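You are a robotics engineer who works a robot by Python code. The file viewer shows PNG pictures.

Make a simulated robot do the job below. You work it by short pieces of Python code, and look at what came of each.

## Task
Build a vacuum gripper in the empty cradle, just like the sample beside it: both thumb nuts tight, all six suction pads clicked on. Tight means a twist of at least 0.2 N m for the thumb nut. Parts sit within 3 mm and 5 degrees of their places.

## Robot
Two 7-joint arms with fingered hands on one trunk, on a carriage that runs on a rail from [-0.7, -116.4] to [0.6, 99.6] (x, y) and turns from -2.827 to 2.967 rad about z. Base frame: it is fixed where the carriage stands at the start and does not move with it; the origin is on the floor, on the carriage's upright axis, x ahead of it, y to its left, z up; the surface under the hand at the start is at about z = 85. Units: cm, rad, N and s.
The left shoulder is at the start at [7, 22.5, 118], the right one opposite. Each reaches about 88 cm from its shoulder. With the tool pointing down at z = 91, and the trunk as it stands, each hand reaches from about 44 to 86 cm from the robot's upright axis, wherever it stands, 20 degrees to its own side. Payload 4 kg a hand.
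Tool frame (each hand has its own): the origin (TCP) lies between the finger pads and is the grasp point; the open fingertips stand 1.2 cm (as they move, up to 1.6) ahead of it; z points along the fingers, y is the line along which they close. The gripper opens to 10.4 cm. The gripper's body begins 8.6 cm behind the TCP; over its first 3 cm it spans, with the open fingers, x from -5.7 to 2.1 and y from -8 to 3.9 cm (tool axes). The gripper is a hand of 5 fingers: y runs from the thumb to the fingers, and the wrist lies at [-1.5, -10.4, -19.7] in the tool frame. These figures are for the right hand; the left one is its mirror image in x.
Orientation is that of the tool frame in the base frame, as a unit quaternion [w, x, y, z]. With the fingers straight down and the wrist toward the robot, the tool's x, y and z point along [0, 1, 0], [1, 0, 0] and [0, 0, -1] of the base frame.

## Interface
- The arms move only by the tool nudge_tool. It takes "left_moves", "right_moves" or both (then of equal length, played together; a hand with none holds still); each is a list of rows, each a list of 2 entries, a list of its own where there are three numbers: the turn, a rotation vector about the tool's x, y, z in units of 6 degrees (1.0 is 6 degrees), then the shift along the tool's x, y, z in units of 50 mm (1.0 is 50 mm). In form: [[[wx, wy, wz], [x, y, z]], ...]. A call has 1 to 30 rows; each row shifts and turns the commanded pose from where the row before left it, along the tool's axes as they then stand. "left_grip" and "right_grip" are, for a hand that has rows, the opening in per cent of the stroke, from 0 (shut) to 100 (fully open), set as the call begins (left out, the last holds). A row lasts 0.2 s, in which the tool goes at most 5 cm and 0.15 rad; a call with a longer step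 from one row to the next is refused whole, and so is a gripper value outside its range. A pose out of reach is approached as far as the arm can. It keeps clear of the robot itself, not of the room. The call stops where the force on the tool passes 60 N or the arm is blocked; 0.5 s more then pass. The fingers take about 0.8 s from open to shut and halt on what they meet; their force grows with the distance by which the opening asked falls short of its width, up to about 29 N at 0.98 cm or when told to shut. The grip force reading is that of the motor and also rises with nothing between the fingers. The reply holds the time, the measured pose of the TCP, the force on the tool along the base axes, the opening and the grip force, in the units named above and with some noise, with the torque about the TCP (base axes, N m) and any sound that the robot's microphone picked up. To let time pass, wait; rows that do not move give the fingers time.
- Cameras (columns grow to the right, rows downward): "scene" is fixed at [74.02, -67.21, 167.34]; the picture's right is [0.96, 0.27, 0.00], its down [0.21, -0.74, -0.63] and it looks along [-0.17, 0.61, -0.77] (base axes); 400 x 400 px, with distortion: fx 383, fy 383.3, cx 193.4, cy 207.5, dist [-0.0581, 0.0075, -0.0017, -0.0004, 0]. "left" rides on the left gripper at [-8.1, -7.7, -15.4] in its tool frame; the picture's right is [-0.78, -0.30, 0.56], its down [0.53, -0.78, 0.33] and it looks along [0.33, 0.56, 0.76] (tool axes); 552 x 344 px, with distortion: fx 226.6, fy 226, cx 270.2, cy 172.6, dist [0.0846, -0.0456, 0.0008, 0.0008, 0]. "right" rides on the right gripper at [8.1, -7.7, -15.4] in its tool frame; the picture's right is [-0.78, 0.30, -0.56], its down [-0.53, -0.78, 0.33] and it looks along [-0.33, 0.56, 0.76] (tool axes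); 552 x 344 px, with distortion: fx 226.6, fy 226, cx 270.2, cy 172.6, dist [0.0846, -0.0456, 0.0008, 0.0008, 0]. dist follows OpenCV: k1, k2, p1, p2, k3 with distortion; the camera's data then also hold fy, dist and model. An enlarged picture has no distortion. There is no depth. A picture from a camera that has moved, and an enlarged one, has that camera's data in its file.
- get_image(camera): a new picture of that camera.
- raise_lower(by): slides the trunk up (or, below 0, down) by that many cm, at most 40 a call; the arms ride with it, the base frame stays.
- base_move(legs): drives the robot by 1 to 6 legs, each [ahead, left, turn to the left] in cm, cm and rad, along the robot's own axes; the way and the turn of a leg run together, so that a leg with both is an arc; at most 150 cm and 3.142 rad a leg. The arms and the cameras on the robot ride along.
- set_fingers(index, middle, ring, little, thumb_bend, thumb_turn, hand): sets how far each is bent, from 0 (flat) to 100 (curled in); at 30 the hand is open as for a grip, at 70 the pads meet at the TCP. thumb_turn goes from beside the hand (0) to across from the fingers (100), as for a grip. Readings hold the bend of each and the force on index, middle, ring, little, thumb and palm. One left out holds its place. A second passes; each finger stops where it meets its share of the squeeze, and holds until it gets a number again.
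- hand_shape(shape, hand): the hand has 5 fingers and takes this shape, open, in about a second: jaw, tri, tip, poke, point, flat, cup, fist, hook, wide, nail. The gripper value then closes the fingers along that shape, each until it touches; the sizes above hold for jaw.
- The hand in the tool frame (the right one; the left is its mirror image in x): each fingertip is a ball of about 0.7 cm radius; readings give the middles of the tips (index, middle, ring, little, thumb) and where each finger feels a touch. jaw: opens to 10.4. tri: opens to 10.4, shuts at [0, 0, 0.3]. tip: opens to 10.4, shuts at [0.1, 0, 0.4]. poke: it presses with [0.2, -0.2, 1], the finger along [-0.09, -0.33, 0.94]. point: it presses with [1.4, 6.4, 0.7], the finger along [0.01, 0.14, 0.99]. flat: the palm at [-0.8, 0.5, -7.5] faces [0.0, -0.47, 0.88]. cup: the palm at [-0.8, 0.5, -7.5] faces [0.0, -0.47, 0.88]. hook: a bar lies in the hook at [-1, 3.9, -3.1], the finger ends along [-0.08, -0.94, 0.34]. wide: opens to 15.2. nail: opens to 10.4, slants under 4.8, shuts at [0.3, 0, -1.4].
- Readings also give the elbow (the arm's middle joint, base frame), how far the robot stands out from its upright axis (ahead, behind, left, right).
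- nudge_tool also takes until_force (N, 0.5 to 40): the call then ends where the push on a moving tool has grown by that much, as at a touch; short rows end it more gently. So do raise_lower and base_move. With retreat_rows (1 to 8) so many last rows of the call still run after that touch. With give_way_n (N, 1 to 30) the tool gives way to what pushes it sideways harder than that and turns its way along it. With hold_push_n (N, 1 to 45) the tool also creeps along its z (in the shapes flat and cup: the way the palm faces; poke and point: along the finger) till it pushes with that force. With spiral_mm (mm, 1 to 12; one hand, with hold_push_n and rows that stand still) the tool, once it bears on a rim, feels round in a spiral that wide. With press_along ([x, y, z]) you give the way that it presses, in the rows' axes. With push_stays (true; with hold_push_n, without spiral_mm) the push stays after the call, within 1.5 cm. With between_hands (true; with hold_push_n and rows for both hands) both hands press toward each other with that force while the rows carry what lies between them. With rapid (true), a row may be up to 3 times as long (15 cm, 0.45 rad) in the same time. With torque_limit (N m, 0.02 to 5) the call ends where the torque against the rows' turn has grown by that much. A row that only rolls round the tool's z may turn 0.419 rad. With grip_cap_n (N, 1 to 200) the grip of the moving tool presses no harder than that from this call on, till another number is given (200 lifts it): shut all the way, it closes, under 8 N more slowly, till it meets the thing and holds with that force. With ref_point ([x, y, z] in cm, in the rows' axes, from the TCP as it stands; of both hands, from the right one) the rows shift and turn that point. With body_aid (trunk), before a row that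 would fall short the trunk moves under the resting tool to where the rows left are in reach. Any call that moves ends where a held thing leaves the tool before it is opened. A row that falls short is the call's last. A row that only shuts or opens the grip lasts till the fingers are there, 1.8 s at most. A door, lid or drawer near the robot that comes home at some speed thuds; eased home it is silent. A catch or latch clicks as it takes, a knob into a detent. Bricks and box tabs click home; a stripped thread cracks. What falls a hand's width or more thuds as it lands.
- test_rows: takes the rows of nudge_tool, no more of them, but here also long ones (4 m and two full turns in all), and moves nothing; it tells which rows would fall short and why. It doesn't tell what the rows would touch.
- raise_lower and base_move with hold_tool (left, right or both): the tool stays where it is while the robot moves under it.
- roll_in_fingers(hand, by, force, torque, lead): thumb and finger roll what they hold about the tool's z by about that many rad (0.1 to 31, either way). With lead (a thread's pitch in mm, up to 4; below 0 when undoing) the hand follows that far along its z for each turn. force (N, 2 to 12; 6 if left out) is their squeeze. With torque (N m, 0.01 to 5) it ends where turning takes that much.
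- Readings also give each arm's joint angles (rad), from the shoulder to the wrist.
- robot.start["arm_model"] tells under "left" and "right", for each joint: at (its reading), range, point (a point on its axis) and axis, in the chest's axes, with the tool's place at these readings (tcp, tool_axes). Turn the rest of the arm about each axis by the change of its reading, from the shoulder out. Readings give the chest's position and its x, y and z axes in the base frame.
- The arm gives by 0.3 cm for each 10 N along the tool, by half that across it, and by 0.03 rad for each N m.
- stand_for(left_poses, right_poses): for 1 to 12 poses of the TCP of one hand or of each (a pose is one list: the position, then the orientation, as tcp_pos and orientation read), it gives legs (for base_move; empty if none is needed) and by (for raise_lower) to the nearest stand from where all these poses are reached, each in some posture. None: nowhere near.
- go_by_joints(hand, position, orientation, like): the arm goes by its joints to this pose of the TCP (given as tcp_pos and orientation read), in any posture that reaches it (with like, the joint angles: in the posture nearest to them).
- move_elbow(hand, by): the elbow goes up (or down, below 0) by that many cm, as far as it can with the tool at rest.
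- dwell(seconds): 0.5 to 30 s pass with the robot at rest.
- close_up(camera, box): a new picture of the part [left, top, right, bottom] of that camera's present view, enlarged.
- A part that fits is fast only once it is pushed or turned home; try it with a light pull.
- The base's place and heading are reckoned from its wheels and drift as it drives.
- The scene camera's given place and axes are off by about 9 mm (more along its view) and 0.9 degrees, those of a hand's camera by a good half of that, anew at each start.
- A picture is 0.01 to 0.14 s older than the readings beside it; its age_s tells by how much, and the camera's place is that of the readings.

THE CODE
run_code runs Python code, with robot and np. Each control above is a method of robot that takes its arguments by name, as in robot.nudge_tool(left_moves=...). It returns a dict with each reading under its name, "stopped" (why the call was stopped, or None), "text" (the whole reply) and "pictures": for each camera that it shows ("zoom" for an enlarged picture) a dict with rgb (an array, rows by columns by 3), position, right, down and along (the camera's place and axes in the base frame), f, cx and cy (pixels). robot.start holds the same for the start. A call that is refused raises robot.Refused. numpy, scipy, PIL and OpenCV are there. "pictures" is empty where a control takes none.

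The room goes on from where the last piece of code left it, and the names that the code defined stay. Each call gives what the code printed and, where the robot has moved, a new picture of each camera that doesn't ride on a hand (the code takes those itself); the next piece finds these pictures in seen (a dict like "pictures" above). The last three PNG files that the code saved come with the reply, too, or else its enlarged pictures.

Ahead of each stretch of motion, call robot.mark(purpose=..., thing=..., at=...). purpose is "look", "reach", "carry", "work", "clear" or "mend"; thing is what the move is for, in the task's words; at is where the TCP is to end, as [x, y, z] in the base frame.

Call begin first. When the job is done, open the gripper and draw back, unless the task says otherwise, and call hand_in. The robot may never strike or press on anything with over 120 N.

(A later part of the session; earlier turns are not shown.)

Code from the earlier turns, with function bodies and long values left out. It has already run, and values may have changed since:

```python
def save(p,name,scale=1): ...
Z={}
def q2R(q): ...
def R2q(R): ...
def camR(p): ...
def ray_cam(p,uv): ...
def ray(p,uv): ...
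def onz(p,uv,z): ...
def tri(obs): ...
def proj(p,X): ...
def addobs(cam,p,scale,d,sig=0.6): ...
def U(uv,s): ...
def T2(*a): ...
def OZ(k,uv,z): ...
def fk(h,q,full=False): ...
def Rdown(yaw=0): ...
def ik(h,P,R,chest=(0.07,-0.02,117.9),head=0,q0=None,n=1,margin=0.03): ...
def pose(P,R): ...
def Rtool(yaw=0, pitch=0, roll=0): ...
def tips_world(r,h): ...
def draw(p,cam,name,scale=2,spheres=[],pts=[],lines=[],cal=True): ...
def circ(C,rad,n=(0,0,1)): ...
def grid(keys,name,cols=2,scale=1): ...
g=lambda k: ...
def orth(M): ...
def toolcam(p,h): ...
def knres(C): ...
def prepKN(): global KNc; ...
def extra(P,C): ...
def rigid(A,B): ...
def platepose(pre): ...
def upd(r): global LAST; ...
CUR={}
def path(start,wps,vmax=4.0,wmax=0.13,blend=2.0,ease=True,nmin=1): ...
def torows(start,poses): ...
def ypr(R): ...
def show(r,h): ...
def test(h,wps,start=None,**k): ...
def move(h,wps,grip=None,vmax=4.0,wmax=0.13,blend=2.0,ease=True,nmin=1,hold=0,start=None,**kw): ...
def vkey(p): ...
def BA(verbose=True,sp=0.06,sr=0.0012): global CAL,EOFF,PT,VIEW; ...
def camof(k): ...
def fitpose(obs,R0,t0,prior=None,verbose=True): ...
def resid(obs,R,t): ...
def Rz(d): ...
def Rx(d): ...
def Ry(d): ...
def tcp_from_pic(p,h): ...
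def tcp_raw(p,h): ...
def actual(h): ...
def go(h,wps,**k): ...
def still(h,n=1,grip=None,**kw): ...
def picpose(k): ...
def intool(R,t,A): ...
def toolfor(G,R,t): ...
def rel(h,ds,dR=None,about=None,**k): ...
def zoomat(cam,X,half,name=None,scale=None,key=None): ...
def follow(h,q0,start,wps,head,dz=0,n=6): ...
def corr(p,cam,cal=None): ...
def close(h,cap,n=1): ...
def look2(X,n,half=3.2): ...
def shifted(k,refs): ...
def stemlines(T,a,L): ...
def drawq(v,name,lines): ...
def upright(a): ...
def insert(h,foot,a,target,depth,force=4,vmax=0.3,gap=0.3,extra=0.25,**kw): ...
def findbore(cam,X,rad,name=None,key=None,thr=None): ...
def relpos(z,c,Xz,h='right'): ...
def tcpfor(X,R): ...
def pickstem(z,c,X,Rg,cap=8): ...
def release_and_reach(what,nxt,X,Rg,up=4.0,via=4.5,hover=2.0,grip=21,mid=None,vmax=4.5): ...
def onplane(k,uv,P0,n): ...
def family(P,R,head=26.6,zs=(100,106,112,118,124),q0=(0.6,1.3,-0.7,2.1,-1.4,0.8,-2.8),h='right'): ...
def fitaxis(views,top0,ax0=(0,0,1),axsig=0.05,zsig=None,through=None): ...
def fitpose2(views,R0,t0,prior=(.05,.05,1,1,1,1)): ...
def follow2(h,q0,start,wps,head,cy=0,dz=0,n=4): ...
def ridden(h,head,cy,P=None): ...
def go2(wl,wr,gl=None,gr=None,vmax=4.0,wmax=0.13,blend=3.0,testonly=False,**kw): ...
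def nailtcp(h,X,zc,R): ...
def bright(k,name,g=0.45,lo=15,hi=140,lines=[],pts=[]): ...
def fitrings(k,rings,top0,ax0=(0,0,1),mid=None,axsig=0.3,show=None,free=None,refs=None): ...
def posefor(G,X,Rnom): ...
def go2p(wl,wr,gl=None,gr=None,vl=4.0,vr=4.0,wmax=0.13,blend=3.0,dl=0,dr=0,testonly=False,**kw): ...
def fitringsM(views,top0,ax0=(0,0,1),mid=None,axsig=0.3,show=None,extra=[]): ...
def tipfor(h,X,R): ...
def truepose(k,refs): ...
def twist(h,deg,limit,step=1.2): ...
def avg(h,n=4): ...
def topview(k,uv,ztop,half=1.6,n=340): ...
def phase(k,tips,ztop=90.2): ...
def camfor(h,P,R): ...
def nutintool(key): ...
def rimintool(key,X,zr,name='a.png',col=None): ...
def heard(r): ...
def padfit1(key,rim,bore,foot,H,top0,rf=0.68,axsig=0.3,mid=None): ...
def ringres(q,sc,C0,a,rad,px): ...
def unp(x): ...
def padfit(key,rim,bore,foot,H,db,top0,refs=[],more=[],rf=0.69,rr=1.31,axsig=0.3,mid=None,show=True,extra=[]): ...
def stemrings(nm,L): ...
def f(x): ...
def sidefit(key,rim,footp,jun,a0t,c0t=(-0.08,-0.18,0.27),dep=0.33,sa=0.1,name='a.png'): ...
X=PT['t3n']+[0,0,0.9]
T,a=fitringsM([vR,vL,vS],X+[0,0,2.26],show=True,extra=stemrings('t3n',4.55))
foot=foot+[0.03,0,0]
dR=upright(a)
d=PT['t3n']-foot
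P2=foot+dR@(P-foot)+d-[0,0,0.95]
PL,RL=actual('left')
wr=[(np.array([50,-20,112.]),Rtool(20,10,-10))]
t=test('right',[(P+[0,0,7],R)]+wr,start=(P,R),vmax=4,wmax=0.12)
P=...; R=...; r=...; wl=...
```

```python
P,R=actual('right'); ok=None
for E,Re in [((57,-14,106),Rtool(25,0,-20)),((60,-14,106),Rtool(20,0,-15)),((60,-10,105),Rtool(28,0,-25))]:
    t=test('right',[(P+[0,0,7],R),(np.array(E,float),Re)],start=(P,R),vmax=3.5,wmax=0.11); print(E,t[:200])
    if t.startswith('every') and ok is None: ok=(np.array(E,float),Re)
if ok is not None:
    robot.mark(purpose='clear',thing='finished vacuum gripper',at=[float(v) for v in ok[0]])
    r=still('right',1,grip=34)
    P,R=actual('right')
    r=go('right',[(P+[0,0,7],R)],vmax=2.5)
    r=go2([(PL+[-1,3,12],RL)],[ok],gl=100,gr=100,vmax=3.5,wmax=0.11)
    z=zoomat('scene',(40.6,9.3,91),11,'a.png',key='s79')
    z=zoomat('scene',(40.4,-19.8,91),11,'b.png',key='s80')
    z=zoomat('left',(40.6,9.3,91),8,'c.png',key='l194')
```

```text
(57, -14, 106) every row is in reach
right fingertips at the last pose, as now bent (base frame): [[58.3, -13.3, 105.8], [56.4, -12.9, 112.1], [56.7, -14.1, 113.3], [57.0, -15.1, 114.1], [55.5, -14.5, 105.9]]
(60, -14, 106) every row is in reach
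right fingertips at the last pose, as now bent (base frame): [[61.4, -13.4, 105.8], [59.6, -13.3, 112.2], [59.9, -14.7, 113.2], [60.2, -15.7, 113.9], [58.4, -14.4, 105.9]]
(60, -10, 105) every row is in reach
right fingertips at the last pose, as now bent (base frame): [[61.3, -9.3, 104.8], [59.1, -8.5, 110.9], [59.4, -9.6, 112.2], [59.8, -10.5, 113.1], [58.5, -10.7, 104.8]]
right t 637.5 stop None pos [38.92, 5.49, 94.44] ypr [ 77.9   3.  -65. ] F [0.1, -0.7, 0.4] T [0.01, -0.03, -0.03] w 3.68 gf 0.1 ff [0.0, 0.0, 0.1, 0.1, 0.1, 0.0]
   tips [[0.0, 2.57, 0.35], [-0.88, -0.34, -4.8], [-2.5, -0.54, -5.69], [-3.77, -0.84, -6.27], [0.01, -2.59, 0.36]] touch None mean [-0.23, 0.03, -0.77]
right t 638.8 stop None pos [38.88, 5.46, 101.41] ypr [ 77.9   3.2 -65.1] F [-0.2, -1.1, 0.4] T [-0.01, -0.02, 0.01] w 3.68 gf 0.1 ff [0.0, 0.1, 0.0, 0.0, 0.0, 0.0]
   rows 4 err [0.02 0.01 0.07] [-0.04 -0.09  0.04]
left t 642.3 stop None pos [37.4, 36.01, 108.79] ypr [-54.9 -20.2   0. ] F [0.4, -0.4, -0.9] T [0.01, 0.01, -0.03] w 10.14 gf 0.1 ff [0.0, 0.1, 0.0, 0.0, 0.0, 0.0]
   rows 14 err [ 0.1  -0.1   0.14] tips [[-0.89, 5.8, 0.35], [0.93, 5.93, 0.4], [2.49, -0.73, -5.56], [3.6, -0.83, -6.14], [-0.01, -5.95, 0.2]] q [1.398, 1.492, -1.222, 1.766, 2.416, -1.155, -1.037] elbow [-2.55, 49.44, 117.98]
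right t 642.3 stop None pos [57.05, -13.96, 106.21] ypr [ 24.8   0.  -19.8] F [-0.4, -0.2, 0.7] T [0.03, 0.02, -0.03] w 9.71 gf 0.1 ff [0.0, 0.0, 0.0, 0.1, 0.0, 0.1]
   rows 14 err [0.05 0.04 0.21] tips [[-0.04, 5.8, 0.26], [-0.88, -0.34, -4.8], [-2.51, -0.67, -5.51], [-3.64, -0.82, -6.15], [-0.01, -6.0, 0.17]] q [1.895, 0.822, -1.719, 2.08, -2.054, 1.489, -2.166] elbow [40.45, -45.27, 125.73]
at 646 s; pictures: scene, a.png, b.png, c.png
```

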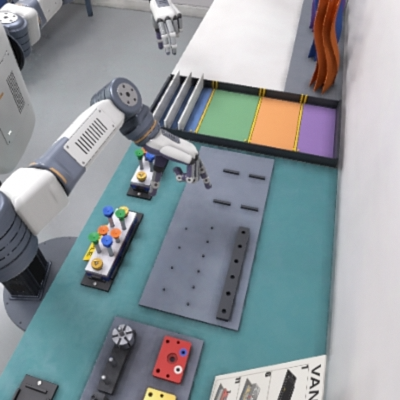

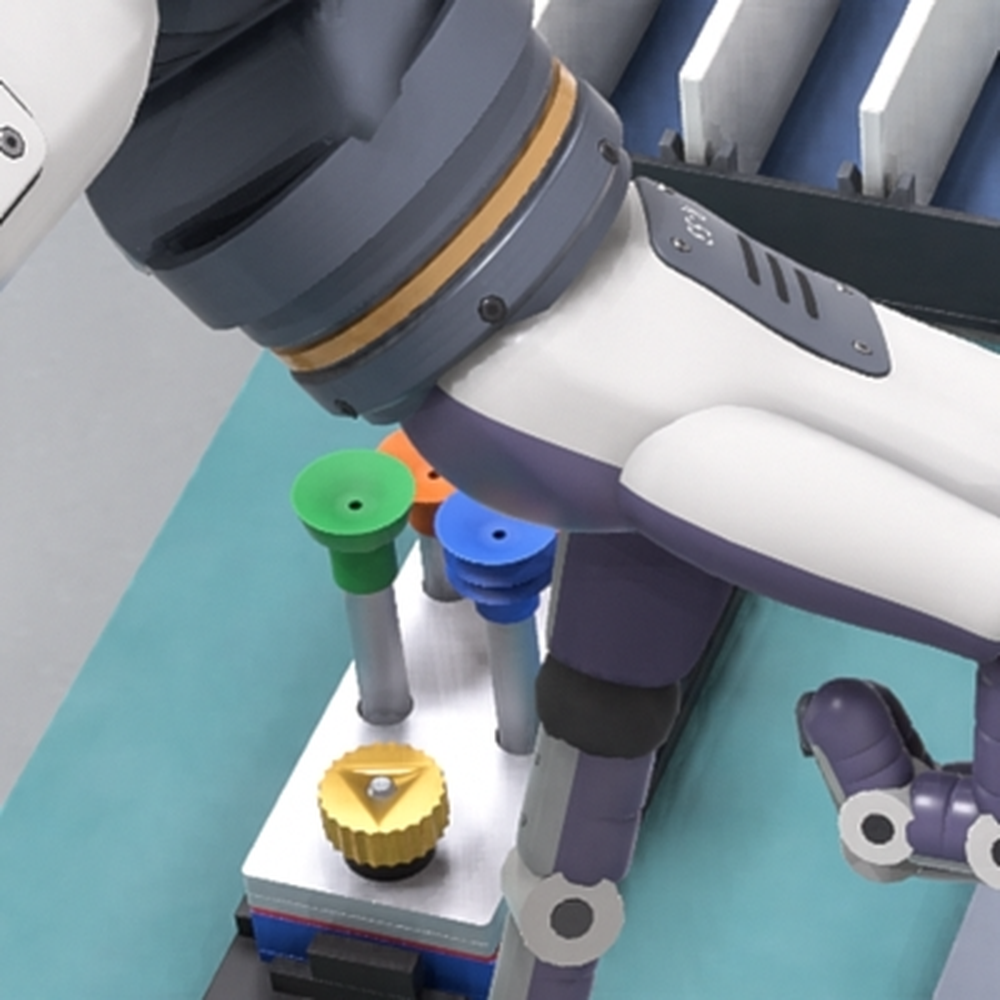

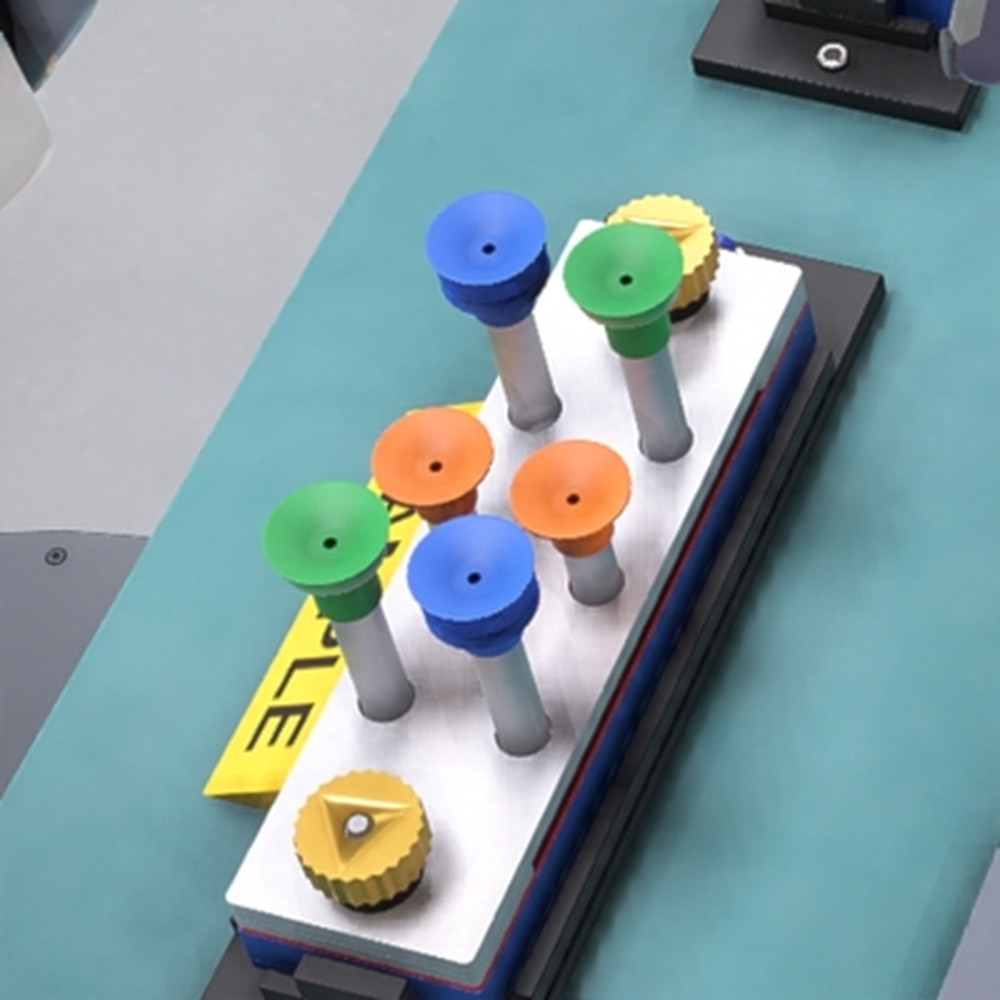

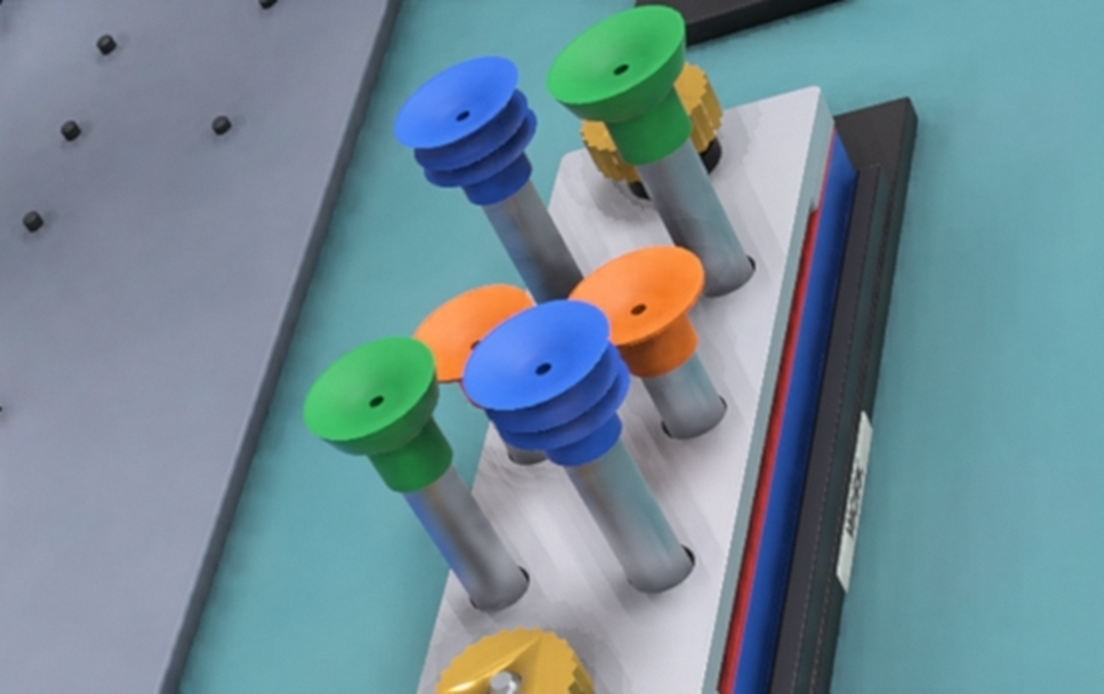

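```python
def tri2(ka,pa,kb,pb):
    A=np.zeros((3,3));b=np.zeros(3)
    for k,p_ in [(ka,pa),(kb,pb)]:
        q=corr(Z[k],camof(k)); o,d=ray(q,U(p_,2.5 if k[0]=='s' else 2)); M=np.eye(3)-np.outer(d,d); A+=M; b+=M@o
    return np.linalg.solve(A,b)
mine={'3n':tri2('l194',(621,69),'s79',(354,505)),'3f':tri2('l194',(463,116),'s79',(498,535)),'2n':tri2('l194',(638,310),'s79',(433,474)),
      '1n':tri2('l194',(543,369),'s78',(677,112)),'1f':tri2('l194',(376,401),'s78',(919,159)),'2f':tri2('l194',(477,346),'s78',(826,535))}
qs=corr(Z['s80'],'scene'); sp={'1n':(488,248),'1f':(625,280),'2n':(435,467),'2f':(572,499),'3n':(330,543),'3f':(474,578)}
sam={k:onz(qs,U(v,2.5),mine[k][2]) for k,v in sp.items()}
off=np.mean([mine[k]-sam[k] for k in mine],0); print('offset',off)
for k in mine: print(k,mine[k].round(2),'vs sample',(mine[k]-sam[k]-off).round(2))
z=zoomat('left',(40.5,0,90),22,'a.png',key='l195')
z=zoomat('left',(40.5,17,88),7,'b.png',key='l196')
```

```text
offset [ 0.241 29.033  0.   ]
3n [38.94  5.27 94.36] vs sample [-0.04 -0.02  0.  ]
3f [42.14  5.21 94.35] vs sample [-0.03 -0.06  0.  ]
2n [38.95  9.31 91.66] vs sample [-0.05  0.03  0.  ]
1n [39.07 13.33 94.35] vs sample [0.07 0.01 0.  ]
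1f [42.26 13.26 94.37] vs sample [ 0.05 -0.    0.  ]
2f [42.18  9.31 91.64] vs sample [0.   0.03 0.  ]
at 650 s; pictures: a.png, b.png
```

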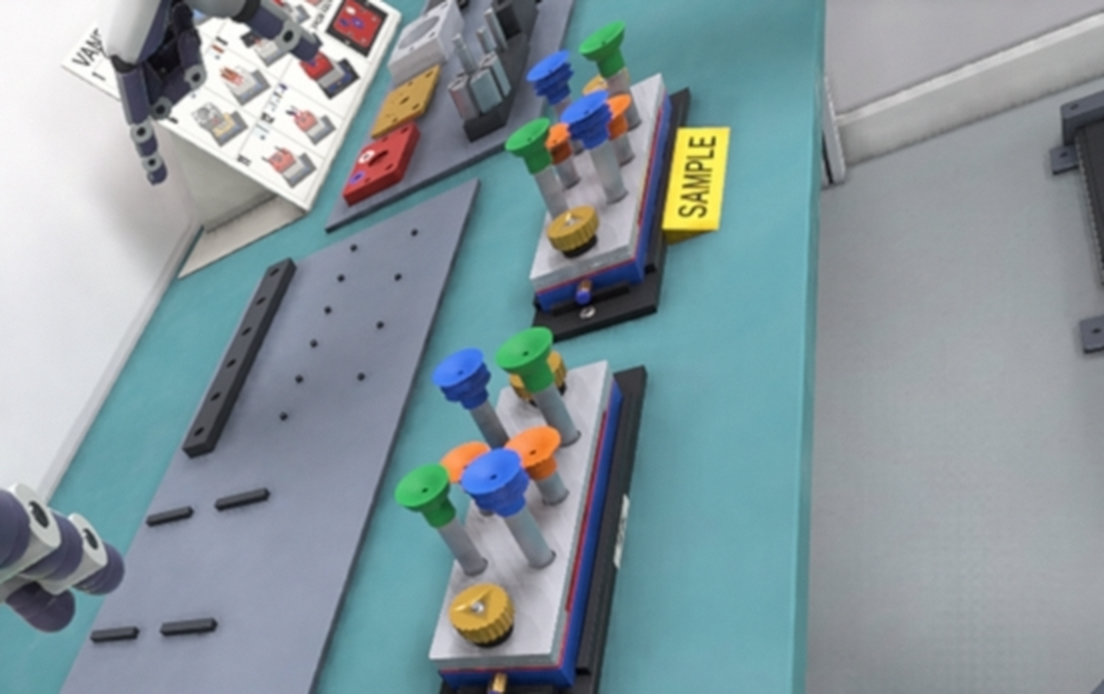

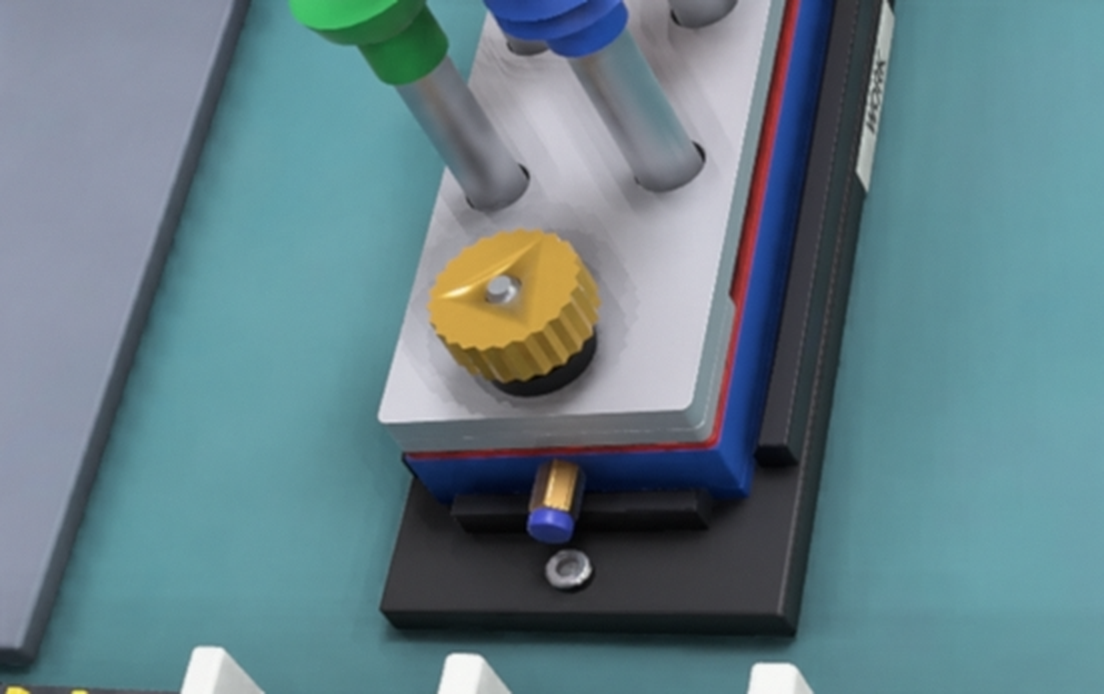

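Request:
hand_in()

```text
Handed in.
```

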